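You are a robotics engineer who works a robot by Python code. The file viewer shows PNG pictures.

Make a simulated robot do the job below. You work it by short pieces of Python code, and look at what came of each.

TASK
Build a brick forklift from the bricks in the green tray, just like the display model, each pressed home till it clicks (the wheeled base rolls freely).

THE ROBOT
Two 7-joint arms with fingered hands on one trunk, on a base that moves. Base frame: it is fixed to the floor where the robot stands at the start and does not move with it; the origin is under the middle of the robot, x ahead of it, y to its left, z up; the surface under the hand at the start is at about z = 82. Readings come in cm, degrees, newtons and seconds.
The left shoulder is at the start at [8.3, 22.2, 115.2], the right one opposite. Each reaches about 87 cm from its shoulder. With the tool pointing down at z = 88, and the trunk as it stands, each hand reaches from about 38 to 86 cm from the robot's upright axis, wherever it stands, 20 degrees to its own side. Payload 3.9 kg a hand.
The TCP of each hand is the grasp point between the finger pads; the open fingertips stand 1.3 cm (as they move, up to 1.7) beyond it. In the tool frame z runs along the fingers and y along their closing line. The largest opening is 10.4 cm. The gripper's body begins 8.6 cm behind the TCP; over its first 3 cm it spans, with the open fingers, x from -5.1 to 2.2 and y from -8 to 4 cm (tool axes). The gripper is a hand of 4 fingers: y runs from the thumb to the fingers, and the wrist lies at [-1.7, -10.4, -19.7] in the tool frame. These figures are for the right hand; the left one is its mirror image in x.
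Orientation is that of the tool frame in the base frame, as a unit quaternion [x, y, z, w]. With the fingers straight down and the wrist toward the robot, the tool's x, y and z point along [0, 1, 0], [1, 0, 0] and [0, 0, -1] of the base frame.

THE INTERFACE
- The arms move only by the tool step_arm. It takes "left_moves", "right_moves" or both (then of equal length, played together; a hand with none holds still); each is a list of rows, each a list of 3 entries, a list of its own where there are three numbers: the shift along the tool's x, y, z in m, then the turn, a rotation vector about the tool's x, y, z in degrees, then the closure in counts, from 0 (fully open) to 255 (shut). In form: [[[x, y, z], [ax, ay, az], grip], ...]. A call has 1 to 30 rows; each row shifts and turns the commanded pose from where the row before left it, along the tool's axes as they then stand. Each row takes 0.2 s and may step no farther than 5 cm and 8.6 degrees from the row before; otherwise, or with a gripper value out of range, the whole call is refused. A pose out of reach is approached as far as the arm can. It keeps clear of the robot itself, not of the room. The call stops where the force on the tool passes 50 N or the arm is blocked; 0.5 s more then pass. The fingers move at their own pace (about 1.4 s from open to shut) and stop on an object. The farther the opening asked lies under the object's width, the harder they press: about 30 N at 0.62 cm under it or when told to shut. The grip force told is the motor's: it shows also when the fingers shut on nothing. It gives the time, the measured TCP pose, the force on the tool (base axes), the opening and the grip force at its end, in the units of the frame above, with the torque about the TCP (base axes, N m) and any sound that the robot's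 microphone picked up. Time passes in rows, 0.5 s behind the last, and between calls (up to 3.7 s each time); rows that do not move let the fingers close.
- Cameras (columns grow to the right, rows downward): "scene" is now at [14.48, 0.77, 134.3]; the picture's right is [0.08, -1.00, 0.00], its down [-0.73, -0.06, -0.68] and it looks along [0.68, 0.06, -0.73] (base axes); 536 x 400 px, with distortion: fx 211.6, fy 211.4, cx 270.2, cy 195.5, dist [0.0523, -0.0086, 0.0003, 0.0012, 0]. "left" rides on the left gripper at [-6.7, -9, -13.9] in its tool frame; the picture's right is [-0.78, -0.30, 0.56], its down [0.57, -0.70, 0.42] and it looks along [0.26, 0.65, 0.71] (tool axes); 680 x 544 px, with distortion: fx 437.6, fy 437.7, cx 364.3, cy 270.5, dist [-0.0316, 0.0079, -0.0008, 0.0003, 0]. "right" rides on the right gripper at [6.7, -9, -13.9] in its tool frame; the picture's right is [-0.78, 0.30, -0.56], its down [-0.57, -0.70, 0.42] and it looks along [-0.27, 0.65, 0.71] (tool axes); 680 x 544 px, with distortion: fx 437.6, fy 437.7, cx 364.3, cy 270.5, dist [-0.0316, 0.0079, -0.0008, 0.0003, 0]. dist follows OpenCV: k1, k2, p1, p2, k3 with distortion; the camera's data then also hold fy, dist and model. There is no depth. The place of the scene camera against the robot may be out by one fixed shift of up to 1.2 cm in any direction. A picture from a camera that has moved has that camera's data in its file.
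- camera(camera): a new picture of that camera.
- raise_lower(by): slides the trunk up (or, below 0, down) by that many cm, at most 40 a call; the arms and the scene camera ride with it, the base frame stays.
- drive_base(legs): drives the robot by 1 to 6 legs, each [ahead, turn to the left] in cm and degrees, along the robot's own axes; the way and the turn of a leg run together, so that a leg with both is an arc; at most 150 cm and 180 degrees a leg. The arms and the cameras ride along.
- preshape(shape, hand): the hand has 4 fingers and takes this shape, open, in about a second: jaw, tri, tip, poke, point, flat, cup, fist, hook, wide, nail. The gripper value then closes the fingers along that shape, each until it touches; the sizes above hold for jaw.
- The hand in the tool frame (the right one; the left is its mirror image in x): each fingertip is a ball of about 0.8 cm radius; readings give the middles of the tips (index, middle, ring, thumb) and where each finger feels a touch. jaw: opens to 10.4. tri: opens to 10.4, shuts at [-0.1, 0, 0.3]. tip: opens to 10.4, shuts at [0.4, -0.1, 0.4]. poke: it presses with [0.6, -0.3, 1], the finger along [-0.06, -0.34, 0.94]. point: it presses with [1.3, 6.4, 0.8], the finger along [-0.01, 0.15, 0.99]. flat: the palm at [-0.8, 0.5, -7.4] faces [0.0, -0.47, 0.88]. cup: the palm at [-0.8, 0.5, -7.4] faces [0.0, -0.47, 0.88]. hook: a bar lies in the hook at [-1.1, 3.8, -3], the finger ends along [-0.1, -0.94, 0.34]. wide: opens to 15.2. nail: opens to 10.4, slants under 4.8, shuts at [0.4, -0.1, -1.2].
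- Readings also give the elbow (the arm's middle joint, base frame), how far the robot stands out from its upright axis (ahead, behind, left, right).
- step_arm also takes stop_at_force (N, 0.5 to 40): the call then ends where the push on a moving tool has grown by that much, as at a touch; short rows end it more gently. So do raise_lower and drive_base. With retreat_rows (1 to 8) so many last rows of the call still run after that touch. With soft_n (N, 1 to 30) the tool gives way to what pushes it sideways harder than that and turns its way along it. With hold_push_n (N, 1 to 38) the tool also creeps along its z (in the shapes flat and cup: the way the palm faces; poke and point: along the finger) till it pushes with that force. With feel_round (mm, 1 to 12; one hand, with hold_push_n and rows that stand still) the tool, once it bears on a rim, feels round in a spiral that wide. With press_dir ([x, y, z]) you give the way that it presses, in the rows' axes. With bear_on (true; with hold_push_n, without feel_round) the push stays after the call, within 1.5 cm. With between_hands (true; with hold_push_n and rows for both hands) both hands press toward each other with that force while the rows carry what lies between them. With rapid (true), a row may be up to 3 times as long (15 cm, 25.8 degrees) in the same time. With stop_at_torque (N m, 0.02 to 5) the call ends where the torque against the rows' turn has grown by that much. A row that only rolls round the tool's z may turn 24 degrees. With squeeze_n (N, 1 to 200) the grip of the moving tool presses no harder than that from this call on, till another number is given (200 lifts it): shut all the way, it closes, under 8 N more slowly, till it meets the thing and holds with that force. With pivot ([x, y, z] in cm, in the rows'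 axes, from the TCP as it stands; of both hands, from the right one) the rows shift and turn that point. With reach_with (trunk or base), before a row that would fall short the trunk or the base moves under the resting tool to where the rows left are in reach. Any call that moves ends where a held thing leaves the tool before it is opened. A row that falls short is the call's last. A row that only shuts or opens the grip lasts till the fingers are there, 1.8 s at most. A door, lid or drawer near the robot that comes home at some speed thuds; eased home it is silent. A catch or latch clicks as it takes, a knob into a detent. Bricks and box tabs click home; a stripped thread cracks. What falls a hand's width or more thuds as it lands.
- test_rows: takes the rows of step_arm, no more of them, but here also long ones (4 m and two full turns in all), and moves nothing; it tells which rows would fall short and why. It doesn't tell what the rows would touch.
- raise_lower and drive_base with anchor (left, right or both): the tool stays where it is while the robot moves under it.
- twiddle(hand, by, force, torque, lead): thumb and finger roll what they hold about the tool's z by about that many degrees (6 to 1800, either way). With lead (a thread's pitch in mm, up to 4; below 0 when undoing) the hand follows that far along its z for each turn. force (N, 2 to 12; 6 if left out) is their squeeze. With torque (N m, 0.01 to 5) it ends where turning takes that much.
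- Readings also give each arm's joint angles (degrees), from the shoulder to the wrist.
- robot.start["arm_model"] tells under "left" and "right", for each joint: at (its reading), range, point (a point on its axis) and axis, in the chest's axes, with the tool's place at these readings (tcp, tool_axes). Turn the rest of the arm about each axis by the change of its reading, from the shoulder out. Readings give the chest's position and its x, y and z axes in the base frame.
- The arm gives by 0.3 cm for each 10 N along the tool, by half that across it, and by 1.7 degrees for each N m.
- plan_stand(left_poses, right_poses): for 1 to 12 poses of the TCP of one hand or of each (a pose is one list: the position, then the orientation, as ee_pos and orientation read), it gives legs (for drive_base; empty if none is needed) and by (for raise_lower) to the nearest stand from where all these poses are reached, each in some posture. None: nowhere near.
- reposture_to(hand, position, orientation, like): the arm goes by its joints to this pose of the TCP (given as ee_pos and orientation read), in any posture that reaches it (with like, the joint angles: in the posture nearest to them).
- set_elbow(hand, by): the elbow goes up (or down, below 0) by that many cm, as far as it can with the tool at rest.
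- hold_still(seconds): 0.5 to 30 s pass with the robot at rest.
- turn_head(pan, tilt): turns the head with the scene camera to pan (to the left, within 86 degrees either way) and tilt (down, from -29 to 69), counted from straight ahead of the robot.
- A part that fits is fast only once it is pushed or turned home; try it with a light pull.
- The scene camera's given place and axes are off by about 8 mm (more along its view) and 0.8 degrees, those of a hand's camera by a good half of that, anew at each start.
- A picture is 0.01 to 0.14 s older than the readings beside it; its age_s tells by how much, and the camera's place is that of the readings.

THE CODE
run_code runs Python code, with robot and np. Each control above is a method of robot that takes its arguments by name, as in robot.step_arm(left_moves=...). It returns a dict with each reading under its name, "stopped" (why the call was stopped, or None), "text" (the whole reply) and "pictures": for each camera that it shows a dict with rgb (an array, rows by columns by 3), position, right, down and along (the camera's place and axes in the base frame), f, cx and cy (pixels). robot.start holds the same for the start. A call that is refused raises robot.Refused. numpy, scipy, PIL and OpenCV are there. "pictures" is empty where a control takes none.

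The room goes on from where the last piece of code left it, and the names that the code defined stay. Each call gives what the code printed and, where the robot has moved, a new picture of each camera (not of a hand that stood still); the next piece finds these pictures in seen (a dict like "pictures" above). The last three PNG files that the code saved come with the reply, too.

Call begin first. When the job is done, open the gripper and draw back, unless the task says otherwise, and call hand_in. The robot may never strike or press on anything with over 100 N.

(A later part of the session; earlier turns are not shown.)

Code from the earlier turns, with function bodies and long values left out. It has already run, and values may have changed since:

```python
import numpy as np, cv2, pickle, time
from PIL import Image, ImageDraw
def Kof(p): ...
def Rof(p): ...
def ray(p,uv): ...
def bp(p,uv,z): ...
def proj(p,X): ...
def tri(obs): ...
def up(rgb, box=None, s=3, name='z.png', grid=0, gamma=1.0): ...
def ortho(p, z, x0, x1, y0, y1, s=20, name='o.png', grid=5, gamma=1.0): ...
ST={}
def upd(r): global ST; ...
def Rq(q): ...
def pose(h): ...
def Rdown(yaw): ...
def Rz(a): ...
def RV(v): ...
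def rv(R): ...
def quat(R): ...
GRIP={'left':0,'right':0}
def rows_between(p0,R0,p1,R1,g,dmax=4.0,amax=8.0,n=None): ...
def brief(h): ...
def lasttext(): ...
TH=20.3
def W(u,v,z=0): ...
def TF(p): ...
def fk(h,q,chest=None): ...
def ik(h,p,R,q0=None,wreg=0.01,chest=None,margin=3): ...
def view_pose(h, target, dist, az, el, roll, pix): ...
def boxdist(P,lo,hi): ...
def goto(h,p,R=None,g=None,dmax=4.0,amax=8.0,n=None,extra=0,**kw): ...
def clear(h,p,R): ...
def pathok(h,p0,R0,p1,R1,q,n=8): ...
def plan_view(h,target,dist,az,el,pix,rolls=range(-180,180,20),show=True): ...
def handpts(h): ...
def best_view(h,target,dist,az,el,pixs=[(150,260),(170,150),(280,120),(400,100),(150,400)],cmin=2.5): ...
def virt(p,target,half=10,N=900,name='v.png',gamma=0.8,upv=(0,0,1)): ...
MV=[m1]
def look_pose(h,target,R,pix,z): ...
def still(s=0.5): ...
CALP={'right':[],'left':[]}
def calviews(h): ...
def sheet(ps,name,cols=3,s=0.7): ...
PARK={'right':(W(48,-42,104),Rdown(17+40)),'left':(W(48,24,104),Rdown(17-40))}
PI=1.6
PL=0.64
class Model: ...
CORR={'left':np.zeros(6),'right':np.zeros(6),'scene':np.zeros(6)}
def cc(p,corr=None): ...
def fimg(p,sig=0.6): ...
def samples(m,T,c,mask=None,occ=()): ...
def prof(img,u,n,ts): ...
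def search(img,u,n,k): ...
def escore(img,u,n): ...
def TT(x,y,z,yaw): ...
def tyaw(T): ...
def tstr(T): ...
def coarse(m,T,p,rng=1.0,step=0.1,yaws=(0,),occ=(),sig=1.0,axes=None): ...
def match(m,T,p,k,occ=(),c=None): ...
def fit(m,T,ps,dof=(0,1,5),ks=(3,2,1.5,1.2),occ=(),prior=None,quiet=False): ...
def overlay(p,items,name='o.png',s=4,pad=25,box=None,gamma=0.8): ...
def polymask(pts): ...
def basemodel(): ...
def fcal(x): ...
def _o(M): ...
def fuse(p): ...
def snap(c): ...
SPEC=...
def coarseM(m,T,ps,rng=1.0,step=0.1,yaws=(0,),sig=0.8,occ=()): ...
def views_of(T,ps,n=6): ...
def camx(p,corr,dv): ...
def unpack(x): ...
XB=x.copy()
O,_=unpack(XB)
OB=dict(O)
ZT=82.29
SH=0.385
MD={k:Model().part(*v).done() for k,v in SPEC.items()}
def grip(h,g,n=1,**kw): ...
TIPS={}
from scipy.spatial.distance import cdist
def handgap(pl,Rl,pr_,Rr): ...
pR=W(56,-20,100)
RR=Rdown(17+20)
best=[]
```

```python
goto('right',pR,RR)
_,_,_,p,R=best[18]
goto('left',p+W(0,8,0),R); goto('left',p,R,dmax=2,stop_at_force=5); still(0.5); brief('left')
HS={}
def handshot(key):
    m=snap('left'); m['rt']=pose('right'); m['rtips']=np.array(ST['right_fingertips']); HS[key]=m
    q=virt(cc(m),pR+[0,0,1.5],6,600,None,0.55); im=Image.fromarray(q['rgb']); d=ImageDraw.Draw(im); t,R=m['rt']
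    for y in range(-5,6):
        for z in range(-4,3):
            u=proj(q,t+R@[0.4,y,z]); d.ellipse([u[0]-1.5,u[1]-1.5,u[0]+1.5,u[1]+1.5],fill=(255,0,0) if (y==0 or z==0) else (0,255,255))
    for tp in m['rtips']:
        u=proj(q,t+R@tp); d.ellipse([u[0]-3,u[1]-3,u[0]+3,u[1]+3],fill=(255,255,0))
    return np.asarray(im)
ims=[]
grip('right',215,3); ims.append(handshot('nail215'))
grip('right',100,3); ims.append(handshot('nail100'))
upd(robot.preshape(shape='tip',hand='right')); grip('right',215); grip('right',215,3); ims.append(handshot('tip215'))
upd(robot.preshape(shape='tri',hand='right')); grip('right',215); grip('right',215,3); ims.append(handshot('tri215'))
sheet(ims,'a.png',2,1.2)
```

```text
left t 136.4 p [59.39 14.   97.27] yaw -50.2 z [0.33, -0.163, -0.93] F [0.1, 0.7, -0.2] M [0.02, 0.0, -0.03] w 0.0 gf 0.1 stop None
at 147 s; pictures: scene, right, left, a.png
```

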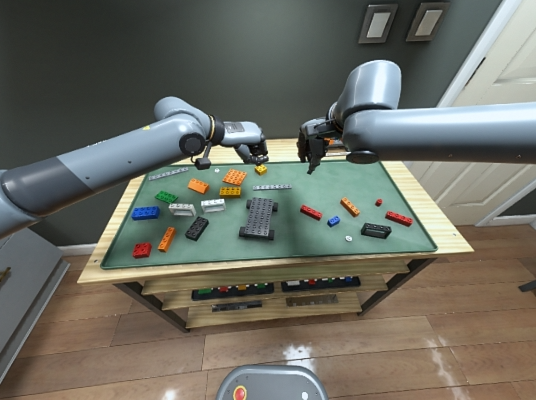

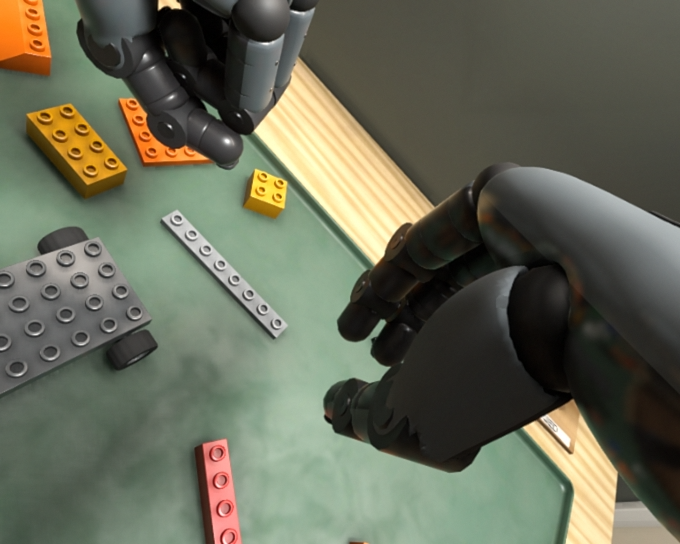

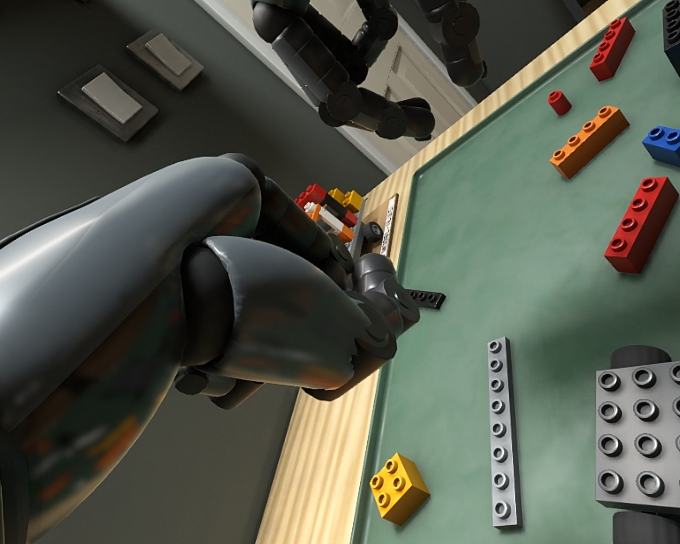

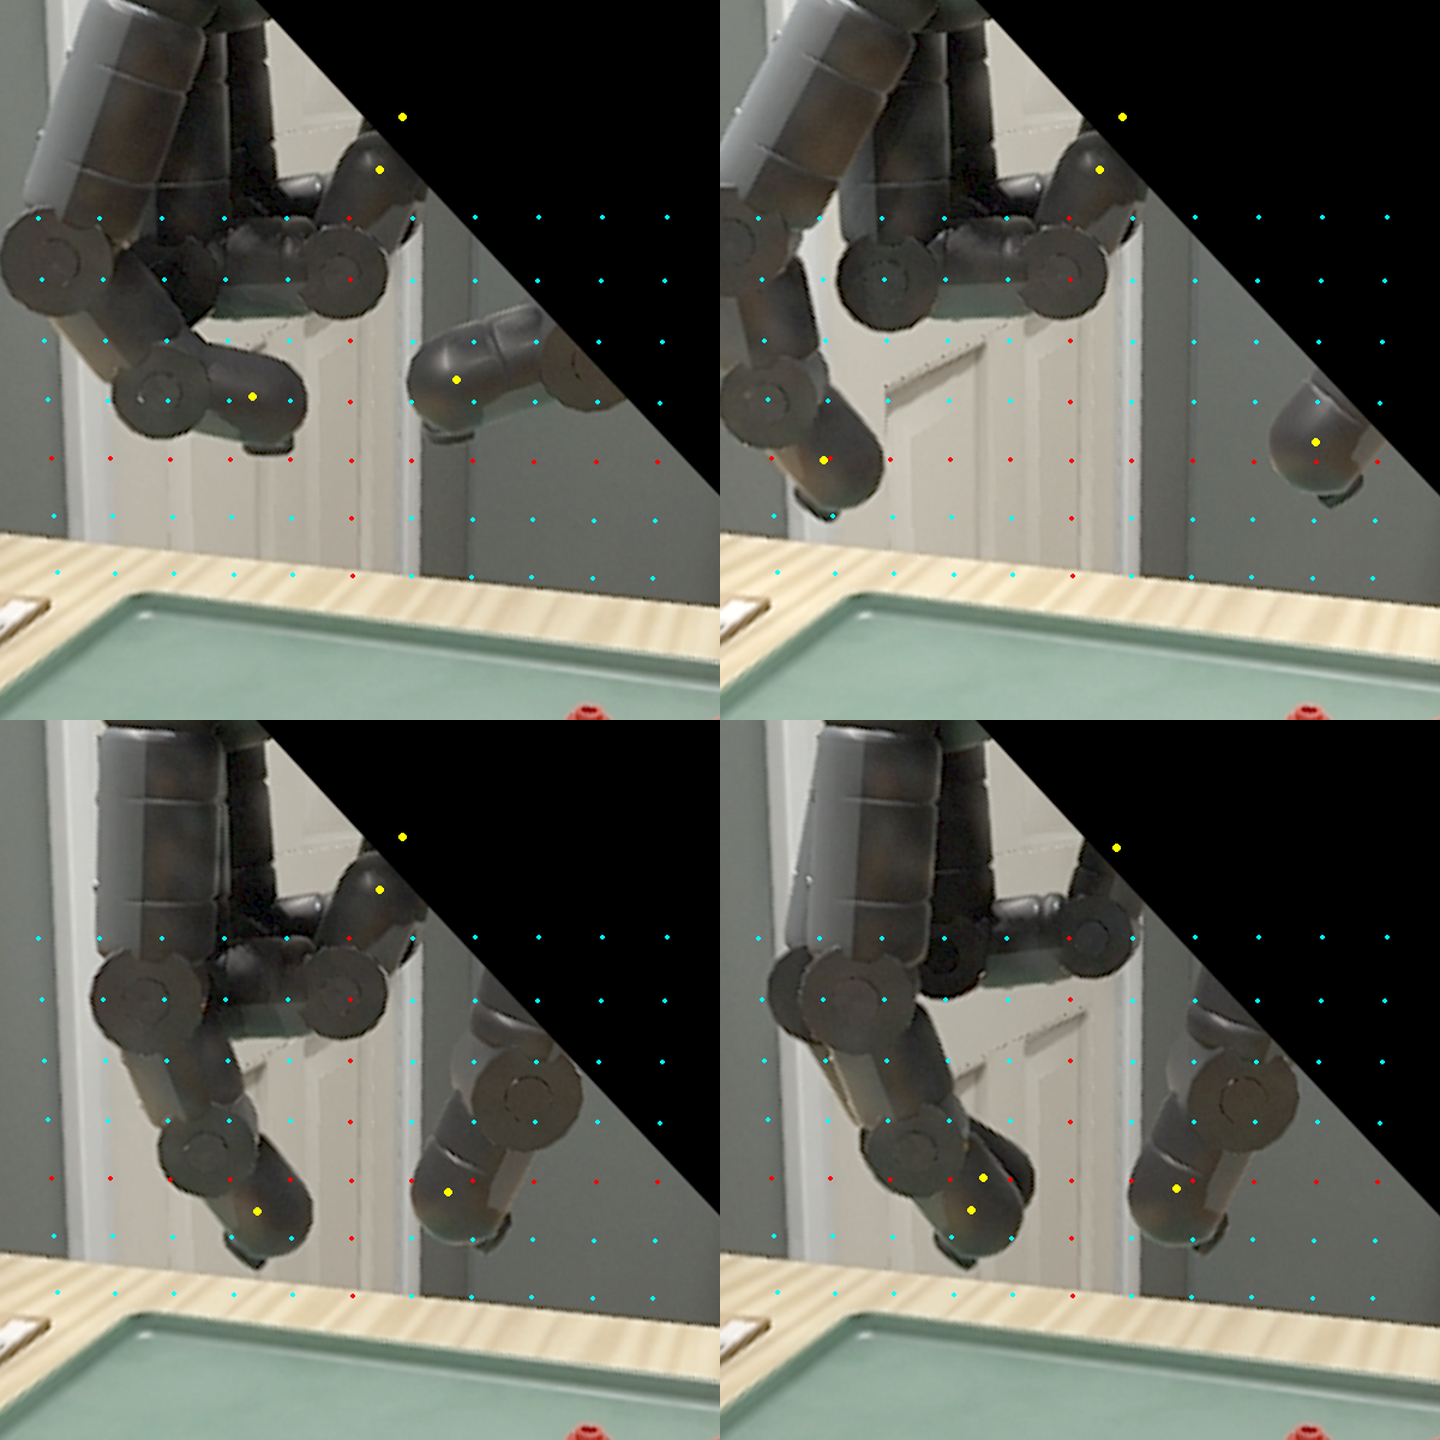

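```python
goto('left',pose('left')[0]+W(0,8,2)); goto('left',*PARK['left']); goto('right',*PARK['right'])
def row(i): return (i-3.5)*PI
# name: (x,y,level,yaw of the part's frame)
PLAN={'black24':(row(.5),0,0,0),'slope':(row(.5),0,3,0),'orangeR':(row(2),0,0,0),'black14':(row(2),0,3,0),'winA':(row(2),0,4,0),
 'forkC':(row(6.5),-2.4,0,90),'forkL':(row(6.5),2.4,0,90),'blue12':(row(3),0,0,0),'green':(row(5.5),0,0,90),'orangeL':(row(5),0,1,0),'winB':(row(5),0,4,0),
 'roof':(row(3.5),0,10,0),'redround':(row(2),-.8,11,0),'whiteR':(row(5),-2.4,11,0),'whiteL':(row(5),2.4,11,0),
 'redA':(row(7),0,1,0),'winK':(row(7),0,4,0),'redB':(row(7),0,10,0),'yellow24':(row(9.5),0,1,0),'yellow22':(row(9.5),0,4,0)}
def assembly(ks):
    m=basemodel()
    for k in ks:
        x,y,l,a=PLAN[k]; kind,nx,ny,hh=SPEC[k]
        if a==90: nx,ny=ny,nx
        m.part(kind,nx,ny,hh,(x,y,l*PL))
    return m.done()
MF=assembly(PLAN)
p=W(86,-37.6,85.6); T=TT(p[0],p[1],85.6,TH-90)
T,s=coarseM(MF,T,MV[:4],2.0,0.12,yaws=(-6,-4,-2,0,2,4,6)); TD=fit(MF,T,MV[:4],dof=(0,1,2,5),ks=(4,3,2,1.5))
ims=[]
for m in MV[:4]:
    T=fit(MF,TD,[m],dof=(0,1,2,5),ks=(2,1.5)); ims.append(overlay(m,[(MF,T)],None,s=2.8,pad=10))
sheet(ims[:2],'a.png',2,1); sheet(ims[2:],'b.png',2,1)
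```

```text
fit [94.51 -4.44 85.74] yaw -65.82 up [0.000 0.000] n 10173 good 0.62
  fit [94.49 -4.46 85.73] yaw -65.76 up [0.000 0.000] n 2476 good 0.61
  fit [94.53 -4.40 85.70] yaw -65.85 up [0.000 0.000] n 2728 good 0.63
  fit [94.53 -4.43 85.73] yaw -65.81 up [0.000 0.000] n 2760 good 0.74
  fit [94.53 -4.48 85.76] yaw -65.81 up [0.000 0.000] n 2212 good 0.66
at 151 s; pictures: scene, right, left, a.png, b.png
```

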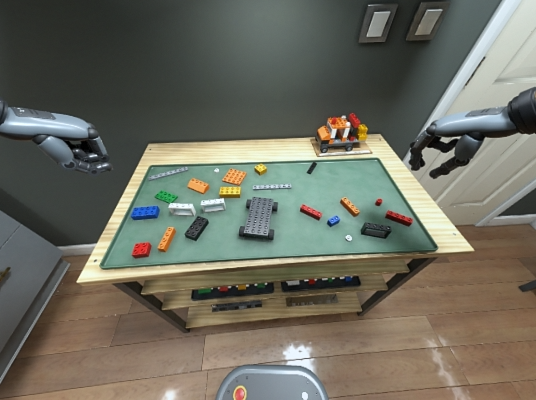

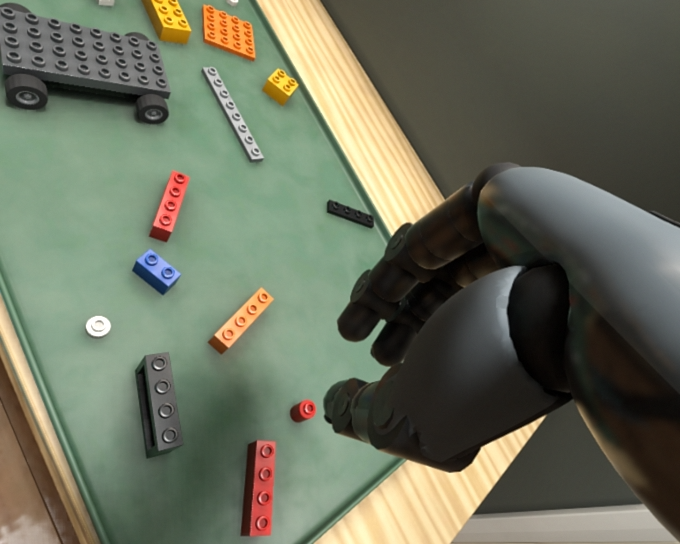

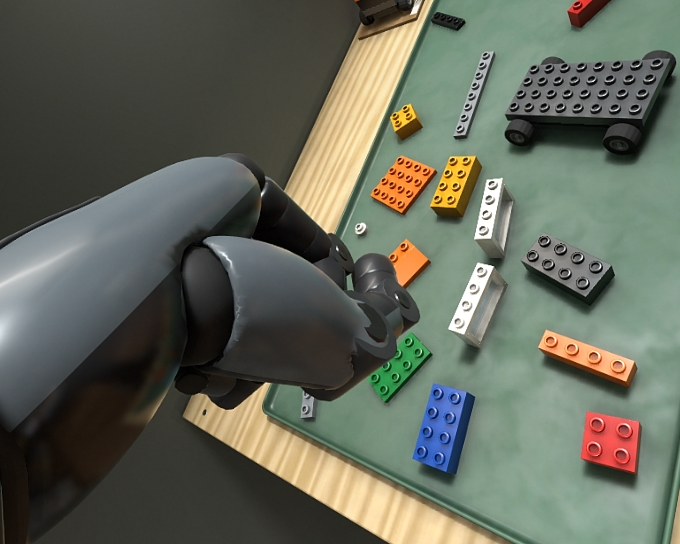

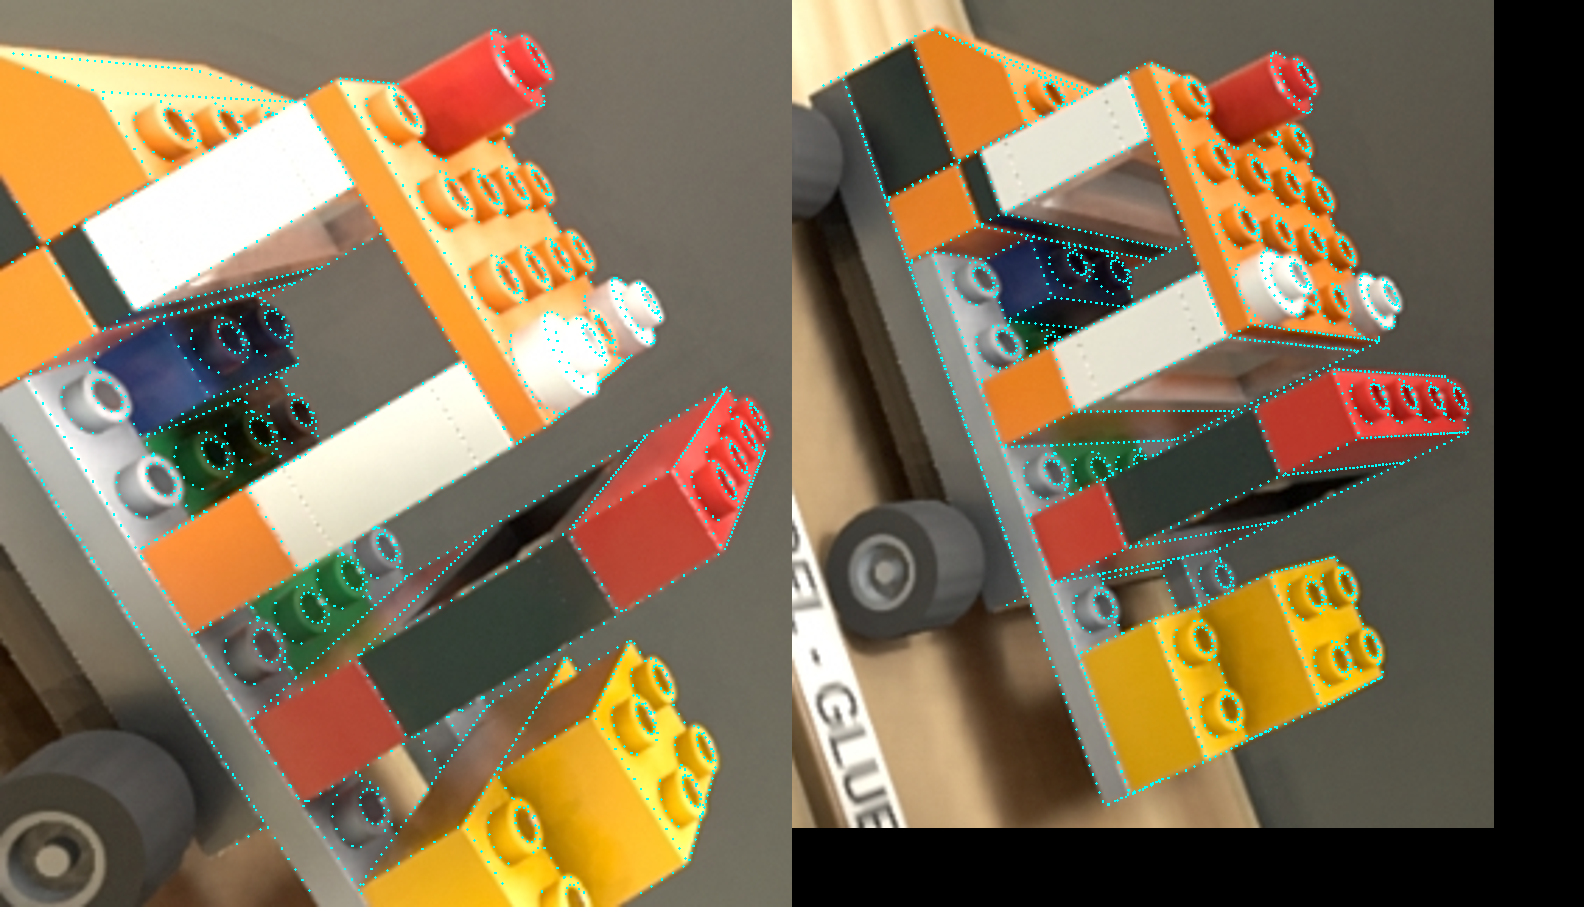

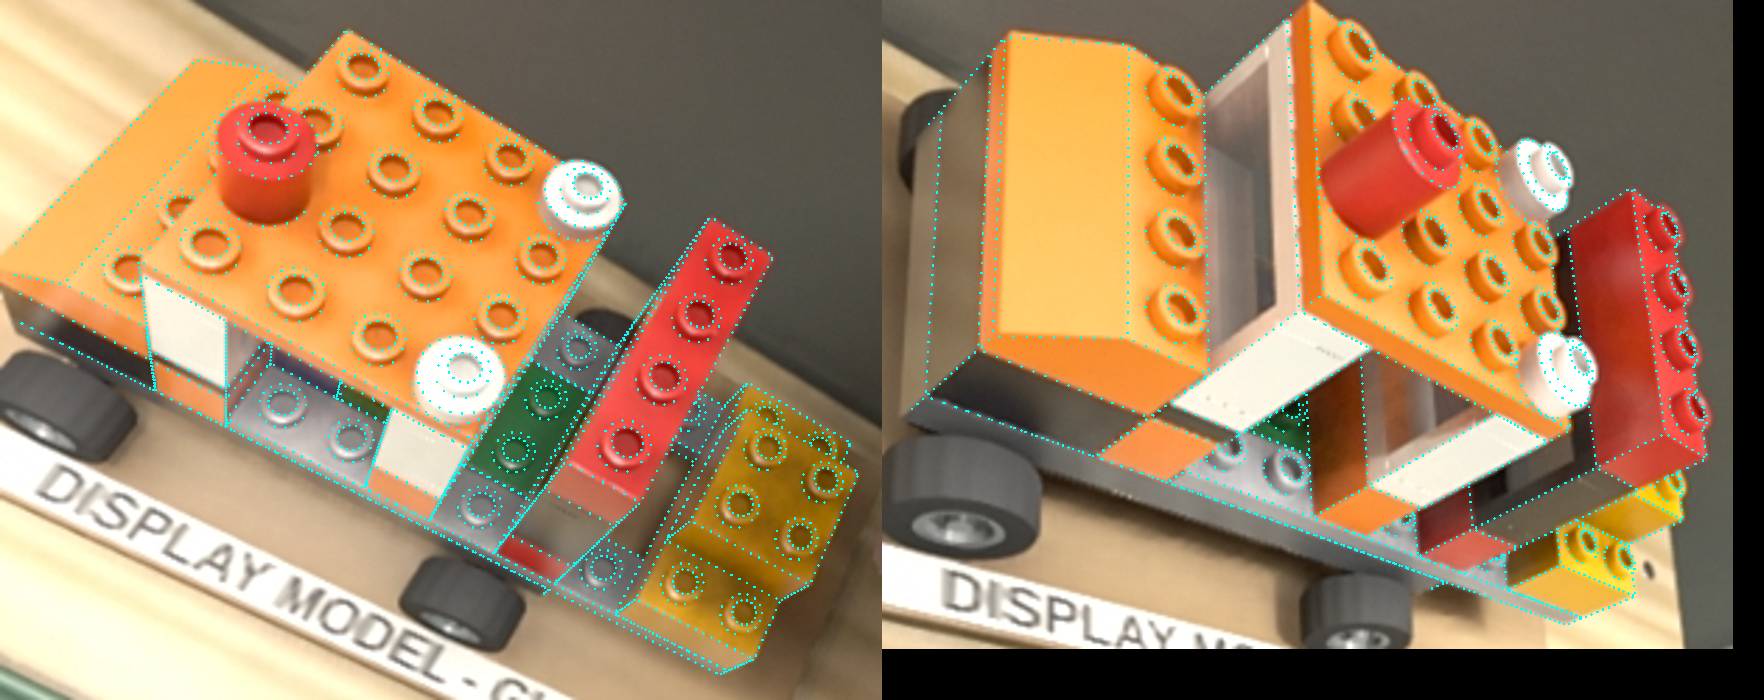

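```python
def side(p,T,Y,name,x0=-9,x1=13,z0=-4,z1=3,s=50):
    c=cc(p); xs=x0+(np.arange(int((x1-x0)*s))+.5)/s; zs=z1-(np.arange(int((z1-z0)*s))+.5)/s
    ZZ,XX=np.meshgrid(zs,xs,indexing='ij'); P=np.stack([XX,np.full_like(XX,Y),ZZ],-1).reshape(-1,3)@T[1].T+T[0]
    uv=proj(c,P).reshape(XX.shape+(2,)).astype(np.float32)
    im=Image.fromarray((255*(cv2.remap(np.asarray(p['rgb']),uv[...,0],uv[...,1],cv2.INTER_CUBIC)/255.)**.7).astype(np.uint8)); d=ImageDraw.Draw(im,'RGBA')
    for x in range(int(x0),int(x1)): d.line([(x-x0)*s,0,(x-x0)*s,im.height],fill=(255,255,0,70)); d.text(((x-x0)*s+2,2),str(x),fill=(255,255,0))
    for z in range(int(z0),int(z1)+1): d.line([0,(z1-z)*s,im.width,(z1-z)*s],fill=(255,255,0,70)); d.text((2,(z1-z)*s+2),str(z),fill=(255,255,0))
    if name: im.save(name)
    return np.asarray(im)
sheet([side(MV[1],TD,-4.5,None),side(CALP['right'][6],OB['base'],-4.5,None),side(CALP['left'][7],OB['base'],4.5,None)],'a.png',1,1)
src=open('lib4.py').read().replace('lip=0.5','lip=0.75').replace('SH=0.34; SR=0.48; SRI=0.30','SH=0.385; SR=0.47; SRI=0.295'); open('lib4.py','w').write(src)
_c=dict(CORR); exec(src); CORR.update(_c)
MD={k:Model().part(*v).done() for k,v in SPEC.items()}; MB=MD['base']=basemodel().done()
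grip('right',150)
T=OB['blue12']; goto('right',T[0]+[0,0,12],Rdown(tyaw(T))); goto('right',T[0]+[0,0,5.5]); still(1); brief('right'); print(ST['right_fingertips'],ST['right_joint angles'],ST['right_elbow'])
m=snap('right'); T1=fit(MD['blue12'],T,[m],dof=(0,1,5)); overlay(m,[(MD['blue12'],T1)],'b.png',s=5,pad=60)
```

```text
right t 156.6 p [56.39 -9.34 87.71] yaw 48.9 z [-0.001, 0.003, -1.0] F [-0.1, 1.0, 0.0] M [0.01, -0.02, -0.02] w 4.19 gf 0.2 stop None
[[0.93, 2.86, 0.36], [-1.08, 2.85, 0.42], [-3.02, -0.69, -5.25], [0.0, -3.01, 0.26]] [70.6, 87.3, -92.1, 133.6, 47.0, -36.1, 52.7] [37.4, -48.44, 119.94]
  fit [56.30 -9.24 82.28] yaw 38.26 up [0.000 0.000] n 150 good 0.00
at 157 s; pictures: scene, right, a.png, b.png
```

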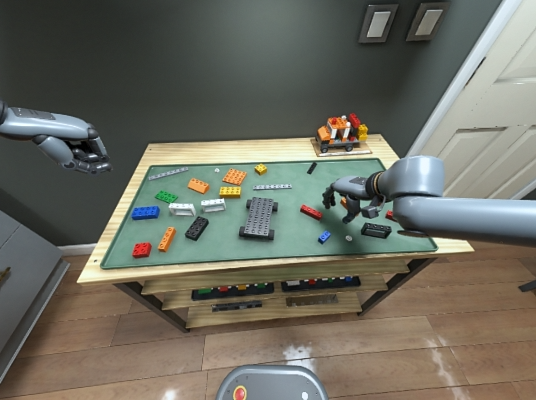

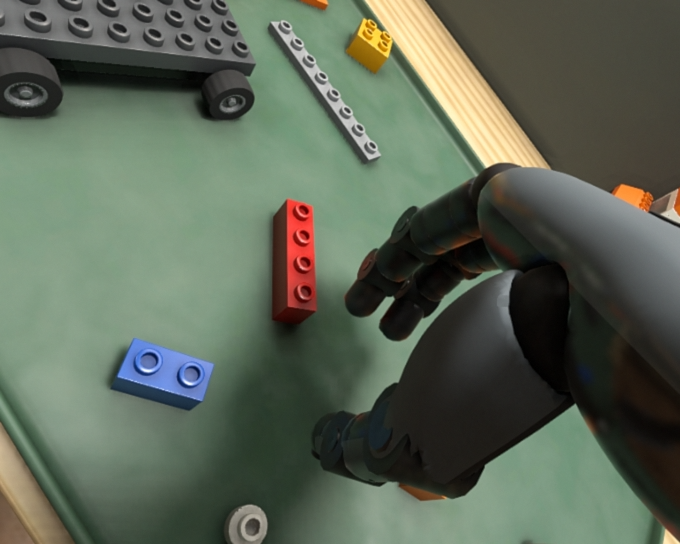

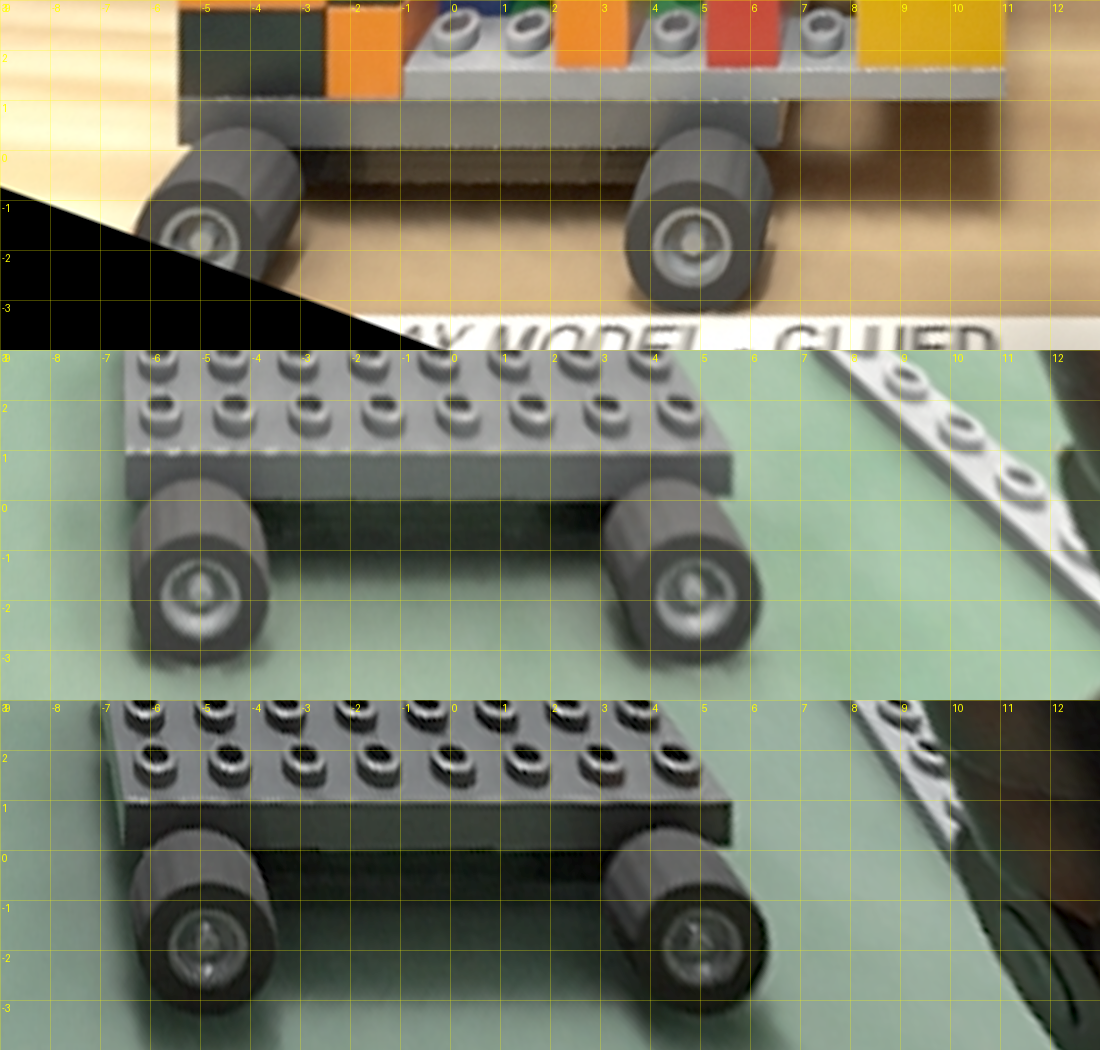

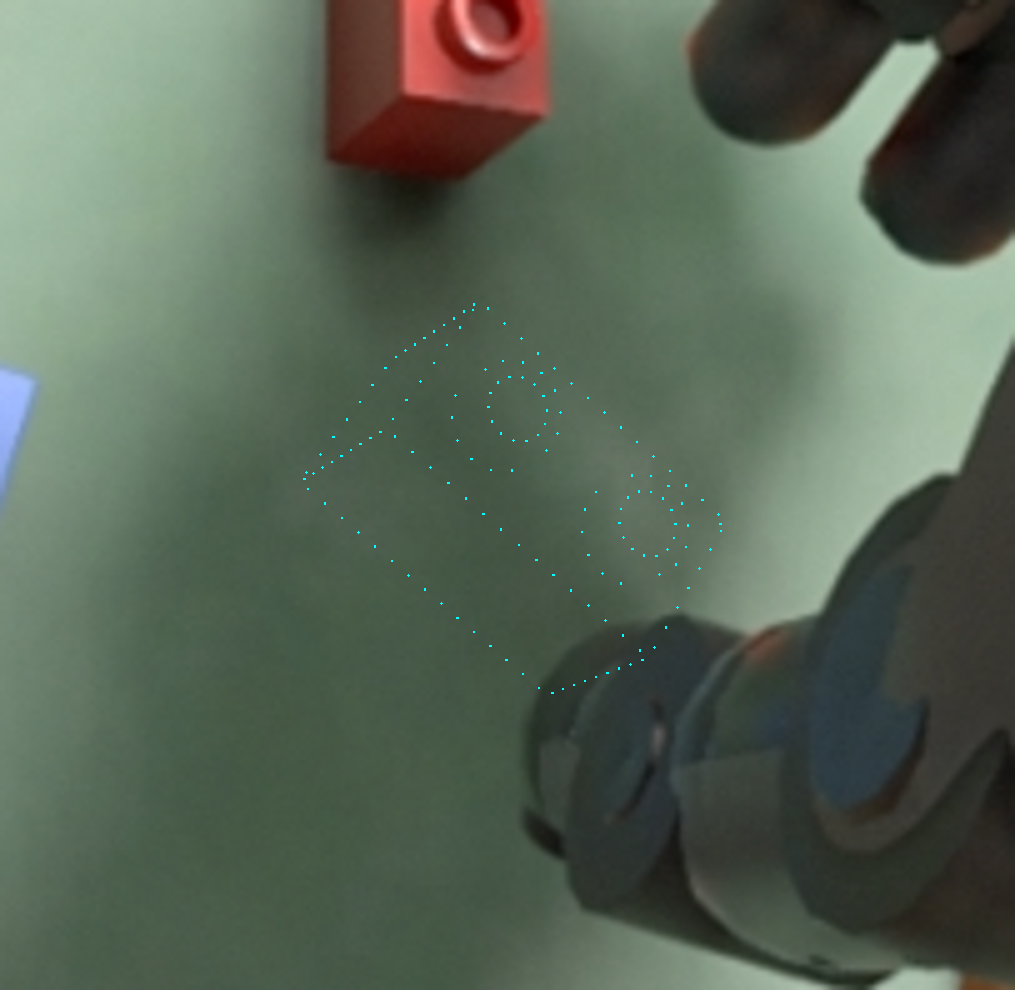

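```python
print(ST['text'])
TXT=[]
def upd(r):
    for k,v in r.items():
        if k!='pictures': ST[k]=v
    ST['last']=r; TXT.append(r['text'])
    ex=[l for l in r['text'].split('\n') if not any(l.startswith(k) for k in ('left_ee','right_ee','left_ori','right_ori','left_wrist','right_wrist','left_mo','right_mo','left_me','right_me','left_gr','right_gr','left_sh','right_sh','left_fingertips','right_fingertips','left_j','right_j','left_el','right_el','clock','trunk travel','robot x','stands out','chest','head pan','right joints allow','left joints allow'))]
    if ex and VERB: print('   >>',ex)
    return r
VERB=True
goto('right',pose('right')[0]+[0,0,10],dmax=2); still(.5); m2=snap('right')
print(bp(cc(m),(169,369),ZT+1.92+SH), bp(cc(m),(148,360),ZT+1.92+SH),bp(cc(m),(190,375),ZT+1.92+SH))
for k in ('redA','whiteR','orangeR','forkC','yellow22','base'):
    print(k,tstr(OB[k]),end=''); fit(MD[k],OB[k],[m,m2],dof=(0,1,5))
overlay(m2,[(MD[k],OB[k]) for k in OB],'a.png',s=2)
```

```text
clock: 156.6
left_ee_pos: [36.89, 39.33, 104.08]
left_orientation: [0.834, 0.552, 0.001, 0.001]
left_wrist_force: [-0.6, -0.3, -0.6]
left_mean force: [0.06, 0.09, 0.05]
left_moment: [-0.01, 0.0, -0.02]
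left_gripper_width: 0.0
left_grasp_force: 0.0
left_shape: fist
left_fingertips: [[-0.82, -0.51, -5.56], [1.1, -0.71, -5.67], [2.98, -0.84, -6.12], [-2.09, 1.56, -1.76]]
left_joint angles: [36.1, 127.1, -34.4, 123.1, 140.4, -44.9, -31.5]
left_elbow: [-5.59, 37.16, 131.1]
right_ee_pos: [56.39, -9.34, 87.71]
right_orientation: [0.351, 0.937, 0.001, -0.001]
right_wrist_force: [-0.1, 1.0, 0.0]
right_mean force: [-0.06, 0.22, -0.07]
right_moment: [0.01, -0.02, -0.02]
right_gripper_width: 4.19
right_grasp_force: 0.2
right_shape: tri
right_fingertips: [[0.93, 2.86, 0.36], [-1.08, 2.85, 0.42], [-3.02, -0.69, -5.25], [0.0, -3.01, 0.26]]
right_joint angles: [70.6, 87.3, -92.1, 133.6, 47.0, -36.1, 52.7]
right_elbow: [37.4, -48.44, 119.94]
trunk travel left (down, up): [-60.0, 34.0]
robot x, y, heading: [2.65, -8.6, 17.4]
stands out: [57.3, 23.9, 53.9, 55.8]
chest position: [3.15, -8.66, 114.81]
chest axes: [[0.9547, 0.2975, -0.0001], [-0.2975, 0.9547, -0.0001], [0.0001, 0.0001, 1.0]]
head pan, tilt: [0.0, 48.1]
[49.96 -7.53 84.6 ] [49.3  -7.07 84.6 ] [50.67 -7.89 84.6 ]
redA [57.32 -2.59 82.28] yaw -14.97 up [0.000 -0.000]  fit [57.31 -2.51 82.28] yaw -14.98 up [0.000 0.000] n 506 good 0.85
whiteR [52.27 -13.91 82.28] yaw -27.25 up [0.000 -0.000]  fit [52.27 -13.84 82.28] yaw -22.77 up [0.000 0.000] n 99 good 0.82
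orangeR [63.10 -13.29 82.28] yaw -44.91 up [0.000 -0.000]  fit [63.09 -13.20 82.28] yaw -44.87 up [0.000 0.000] n 506 good 0.22
forkC [64.24 11.64 82.28] yaw 22.26 up [0.000 0.000]  fit [64.23 11.74 82.28] yaw 22.29 up [0.000 0.000] n 861 good 0.72
yellow22 [70.73 18.05 82.28] yaw -32.19 up [0.000 -0.000]  fit [70.73 18.18 82.28] yaw -32.35 up [0.000 0.000] n 448 good 0.69
base [50.15 10.93 85.50] yaw 10.98 up [0.000 0.000]  fit [50.12 11.00 85.50] yaw 11.07 up [0.000 0.000] n 1370 good 0.71
at 158 s; pictures: scene, right, a.png
```

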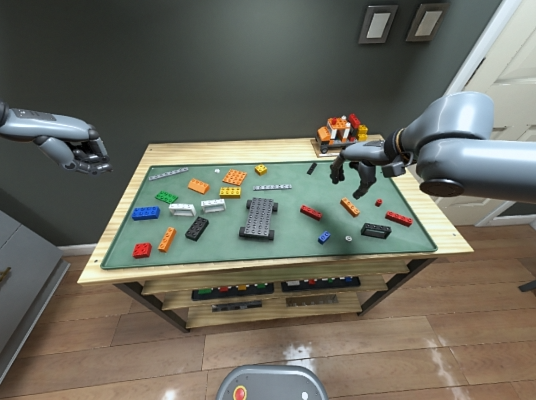

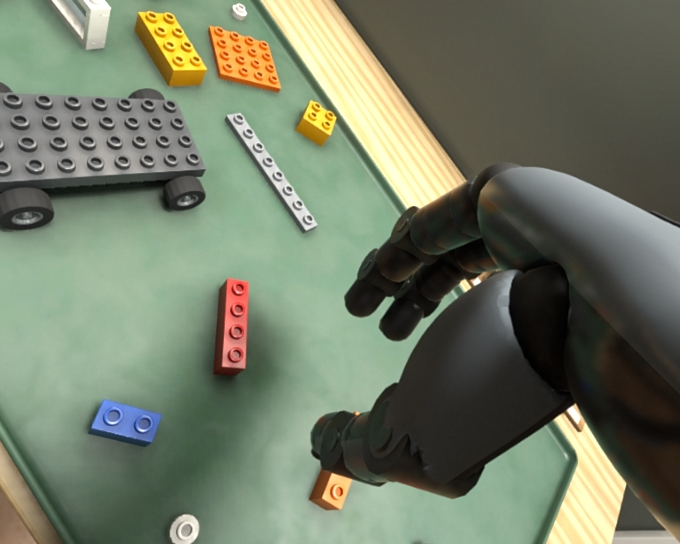

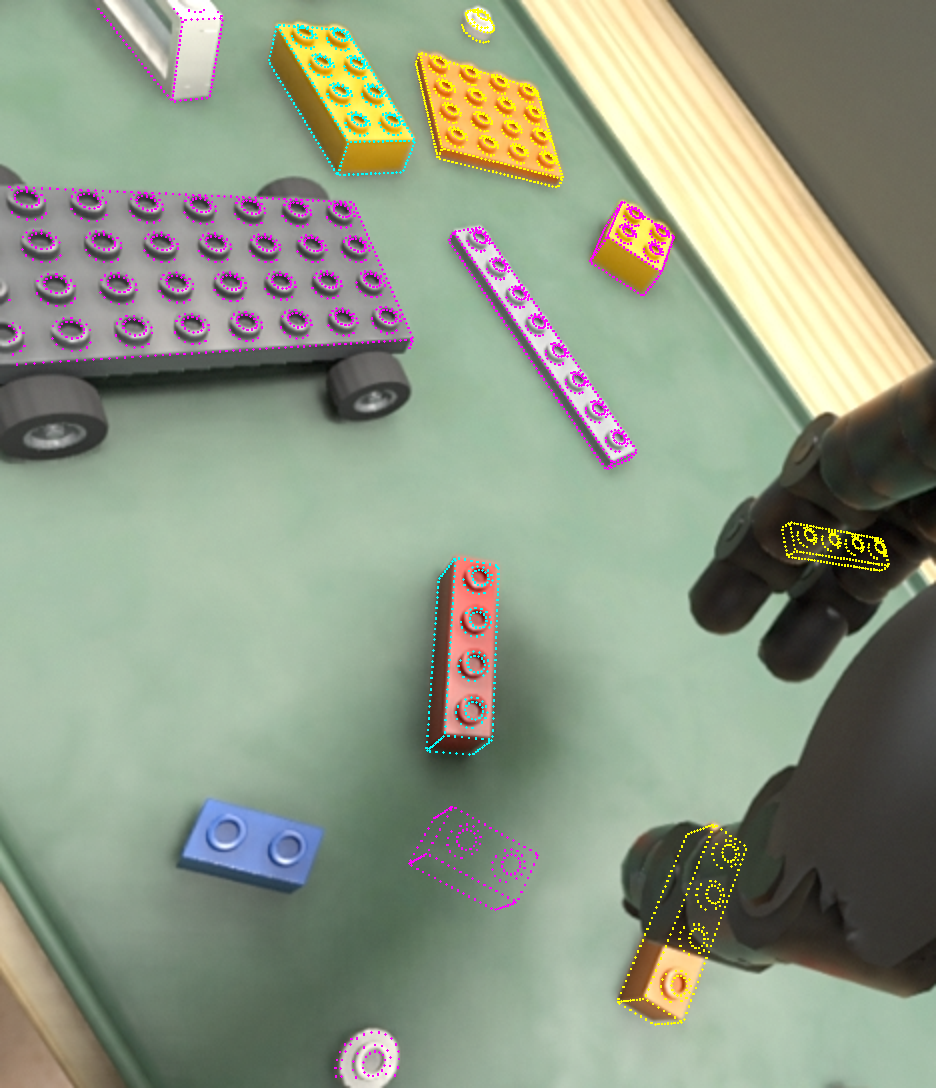

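```python
lib6 = r'''
def handmask(p):
    h=p['cam']; sx=np.array([1 if h=='right' else -1,1,1.]); tips=p['tips']; t,R=p['tool']; c=cc(p); a=np.zeros((544,680),np.uint8)
    nail=p['shape']=='nail' and tips[0][2]<-0.6
    ch=[]
    for i in range(3):
        tp=tips[i]*sx
        if tp[2]>-2.5:
            ch.append([(tp,.9),(tp+([.05,1.5,0] if nail else [.05,.9,-1.0]),1.15),(tp+([.1,3.1,-2.2] if nail else [.1,1.8,-3.4]),1.3),(np.array([tp[0]+.2,2.8,-9]),1.5)])
        else:
            x=tp[0]; ch.append([(tp,.9),(np.array([x,.4,-3.2]),1.0),(np.array([x,3.2,-3.0]),1.1),(np.array([x,2.8,-9]),1.4)])
    tp=tips[3]*sx
    j=tp+([0,-2.0,-.3] if nail else [0,-1.3,-1.5])
    ch.append([(tp,.9),(j,1.25),(np.array([0,j[1]*.9-(.6 if nail else 0),-4.3]),1.65),(np.array([0,j[1]*.4-1.2,-8]),2.1)])
    for s in ch:
        for (A,ra),(B,rb) in zip(s,s[1:]):
            for w in np.linspace(0,1,8):
                X=t+R@((A+(B-A)*w)*sx); d=(X-c['position'])@Rof(c)
                if d[2]>2:
                    u=proj(c,X); cv2.circle(a,(int(u[0]),int(u[1])),int((ra+(rb-ra)*w)*440/d[2]*(np.linalg.norm(d)/d[2])**.5),1,-1)
    poly=[(470,190),(495,158),(680,190),(680,544),(620,544),(560,410),(500,300)] if h=='right' else [(268,180),(235,147),(0,215),(0,544),(70,544),(180,390),(230,280)]
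    return (a>0)|polymask(poly)
_snap0=snap
def snap(c):
    p=_snap0(c)
    if c!='scene' and 'mask' not in p: p['mask']=handmask(p)
    return p
def showmask(p,name):
    a=np.asarray(p['rgb']).copy(); a=(255*(a/255.)**.6).astype(np.uint8)
    cs,_=cv2.findContours(p['mask'].astype(np.uint8),cv2.RETR_LIST,cv2.CHAIN_APPROX_NONE); cv2.drawContours(a,cs,-1,(255,0,0),1); Image.fromarray(a).resize((1020,816)).save(name)
def rel(h,d=(0,0,0),w=(0,0,0),n=1,g=None,extra=0,**kw):
    # shift d and turn w in base axes
    p0,R0=pose(h); g=GRIP[h] if g is None else g
    rows=rows_between(p0,R0,p0+np.asarray(d,float),RV(w)@R0,g,n=n)+[[[0,0,0],[0,0,0],int(g)]]*extra
    r=upd(robot.step_arm(**{h+'_moves':rows},**kw)); GRIP[h]=g; return r
def inv(T): return (-T[1].T@T[0],T[1].T)
def mul(A,B): return (A[0]+A[1]@B[0],A[1]@B[1])
'''
open('lib6.py','w').write(lib6); exec(lib6)
m['mask']=handmask(m); m2['mask']=handmask(m2); showmask(m2,'a.png')
T,_=coarseM(MD['blue12'],TT(49.98,-7.48,ZT,59),[m,m2],0.4,0.05,yaws=(-3,0,3)); OB['blue12']=fit(MD['blue12'],T,[m,m2])
def toolvis(p,ks):
    # tool position as seen against fixed things
    e=[]
    for k in ks:
        T=fit(MD[k],OB[k],[p],dof=(0,1,2),ks=(5,3,2,1.2),quiet=True); e.append(OB[k][0]-T[0])
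    return p['tool'][0]+np.mean(e,0)
v0=toolvis(m2,['base']); acc=np.zeros(3)
for d in [(0,0,0),(0.05,0,0),(0.05,0,0),(0,0.1,0),(0,0,-0.2),(-.1,-.1,.2),(0,0,0)]:
    rel('right',d); still(.5); acc+=d; q=snap('right'); print(acc,'vision',toolvis(q,['base'])-v0,'reading',q['tool'][0]-m2['tool'][0])
```

```text
fit [50.03 -7.44 82.29] yaw 61.94 up [0.000 0.000] n 300 good 0.75
[0. 0. 0.] vision [-0.    0.01 -0.02] reading [-0.    0.01 -0.02]
[0.05 0.   0.  ] vision [ 0.09  0.05 -0.03] reading [ 0.2  -0.04  0.03]
[0.1 0.  0. ] vision [ 0.11 -0.04 -0.04] reading [ 0.17 -0.1  -0.06]
[0.1 0.1 0. ] vision [0.11 0.06 0.07] reading [0.11 0.01 0.06]
[ 0.1  0.1 -0.2] vision [ 0.13  0.07 -0.16] reading [ 0.13  0.06 -0.17]
[0. 0. 0.] vision [-0.03 -0.07  0.04] reading [ 0.06 -0.11 -0.  ]
[0. 0. 0.] vision [-0.03 -0.07  0.03] reading [ 0.06 -0.11 -0.01]
at 165 s; pictures: scene, a.png
```

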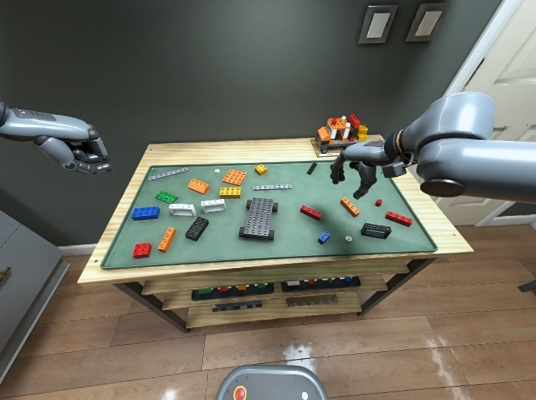

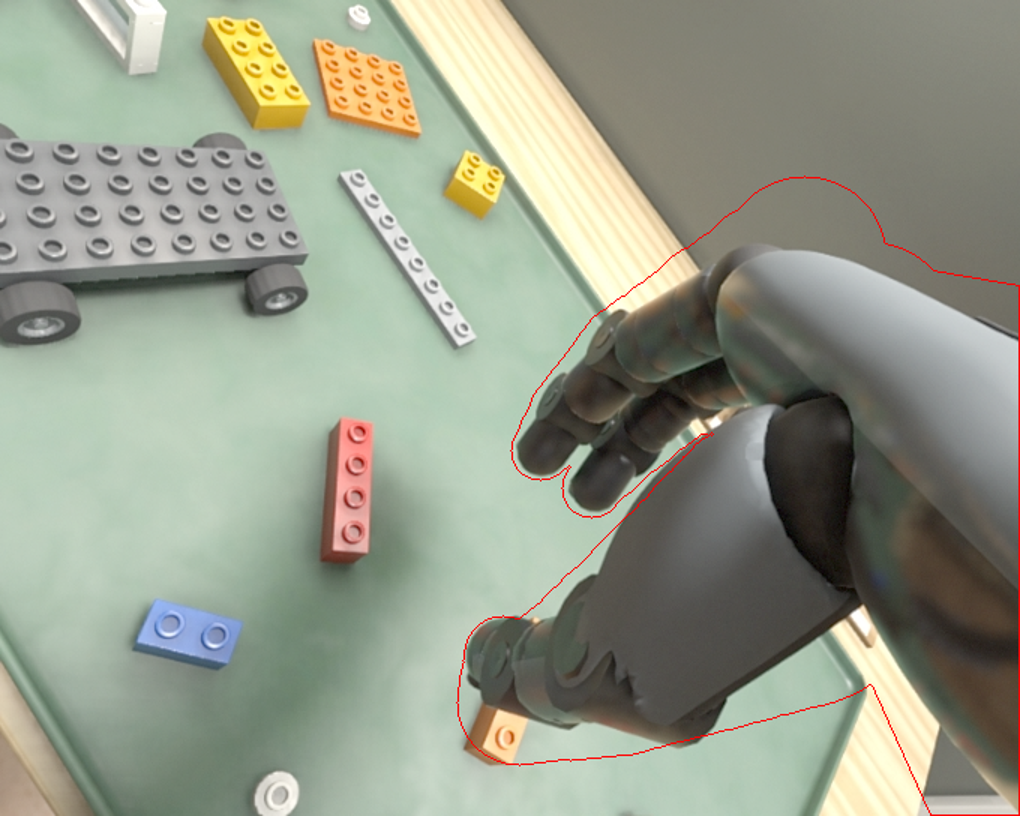

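```python
lib7 = r'''
def movetool(h,p,Td,n=None,dmax=2.0,**kw):
    # from the tool pose of picture p to pose Td
    t,R=p['tool']; rows=rows_between(t,R,Td[0],Td[1],GRIP[h],dmax,6.0,n)
    return upd(robot.step_arm(**{h+'_moves':rows},**kw))
def locate(k,ps,rng=0.5,yaws=(-3,0,3),dof=None):
    rnd=SPEC.get(k,('b',))[0]=='round'
    T,s=coarseM(MD[k],OB[k],ps,rng,0.06,yaws=(0,) if rnd else yaws)
    print(k,'score %.1f'%s,end=''); T=fit(MD[k],T,ps,dof=dof or ((0,1) if rnd else (0,1,5)),ks=(2.5,1.5,1.2)); return T
def gtool(T,yawoff,pinch,at):
    # tool pose that has its point `pinch` at the part's point `at`
    R=Rdown(tyaw(T)+yawoff); return (T[0]+T[1]@np.asarray(at,float)-R@np.asarray(pinch,float),R)
def tips(h): print('   tips',ST[h+'_fingertips'])
'''
open('lib7.py','w').write(lib7); exec(lib7)
h='right'; k='blue12'
Tg=gtool(OB[k],0,(-.05,-.05,.35),(0,0,1.45))
goto(h,Tg[0]+[0,0,8],Tg[1]); goto(h,Tg[0]+[0,0,3.2],Tg[1],dmax=1.5); still(.5); m=snap(h); OB[k]=locate(k,[m])
overlay(m,[(MD[k],OB[k])],'a.png',s=5,pad=60)
```

```text
blue12 score 5.1  fit [50.08 -7.48 82.29] yaw 62.07 up [0.000 0.000] n 127 good 0.71
at 168 s; pictures: scene, right, a.png
```

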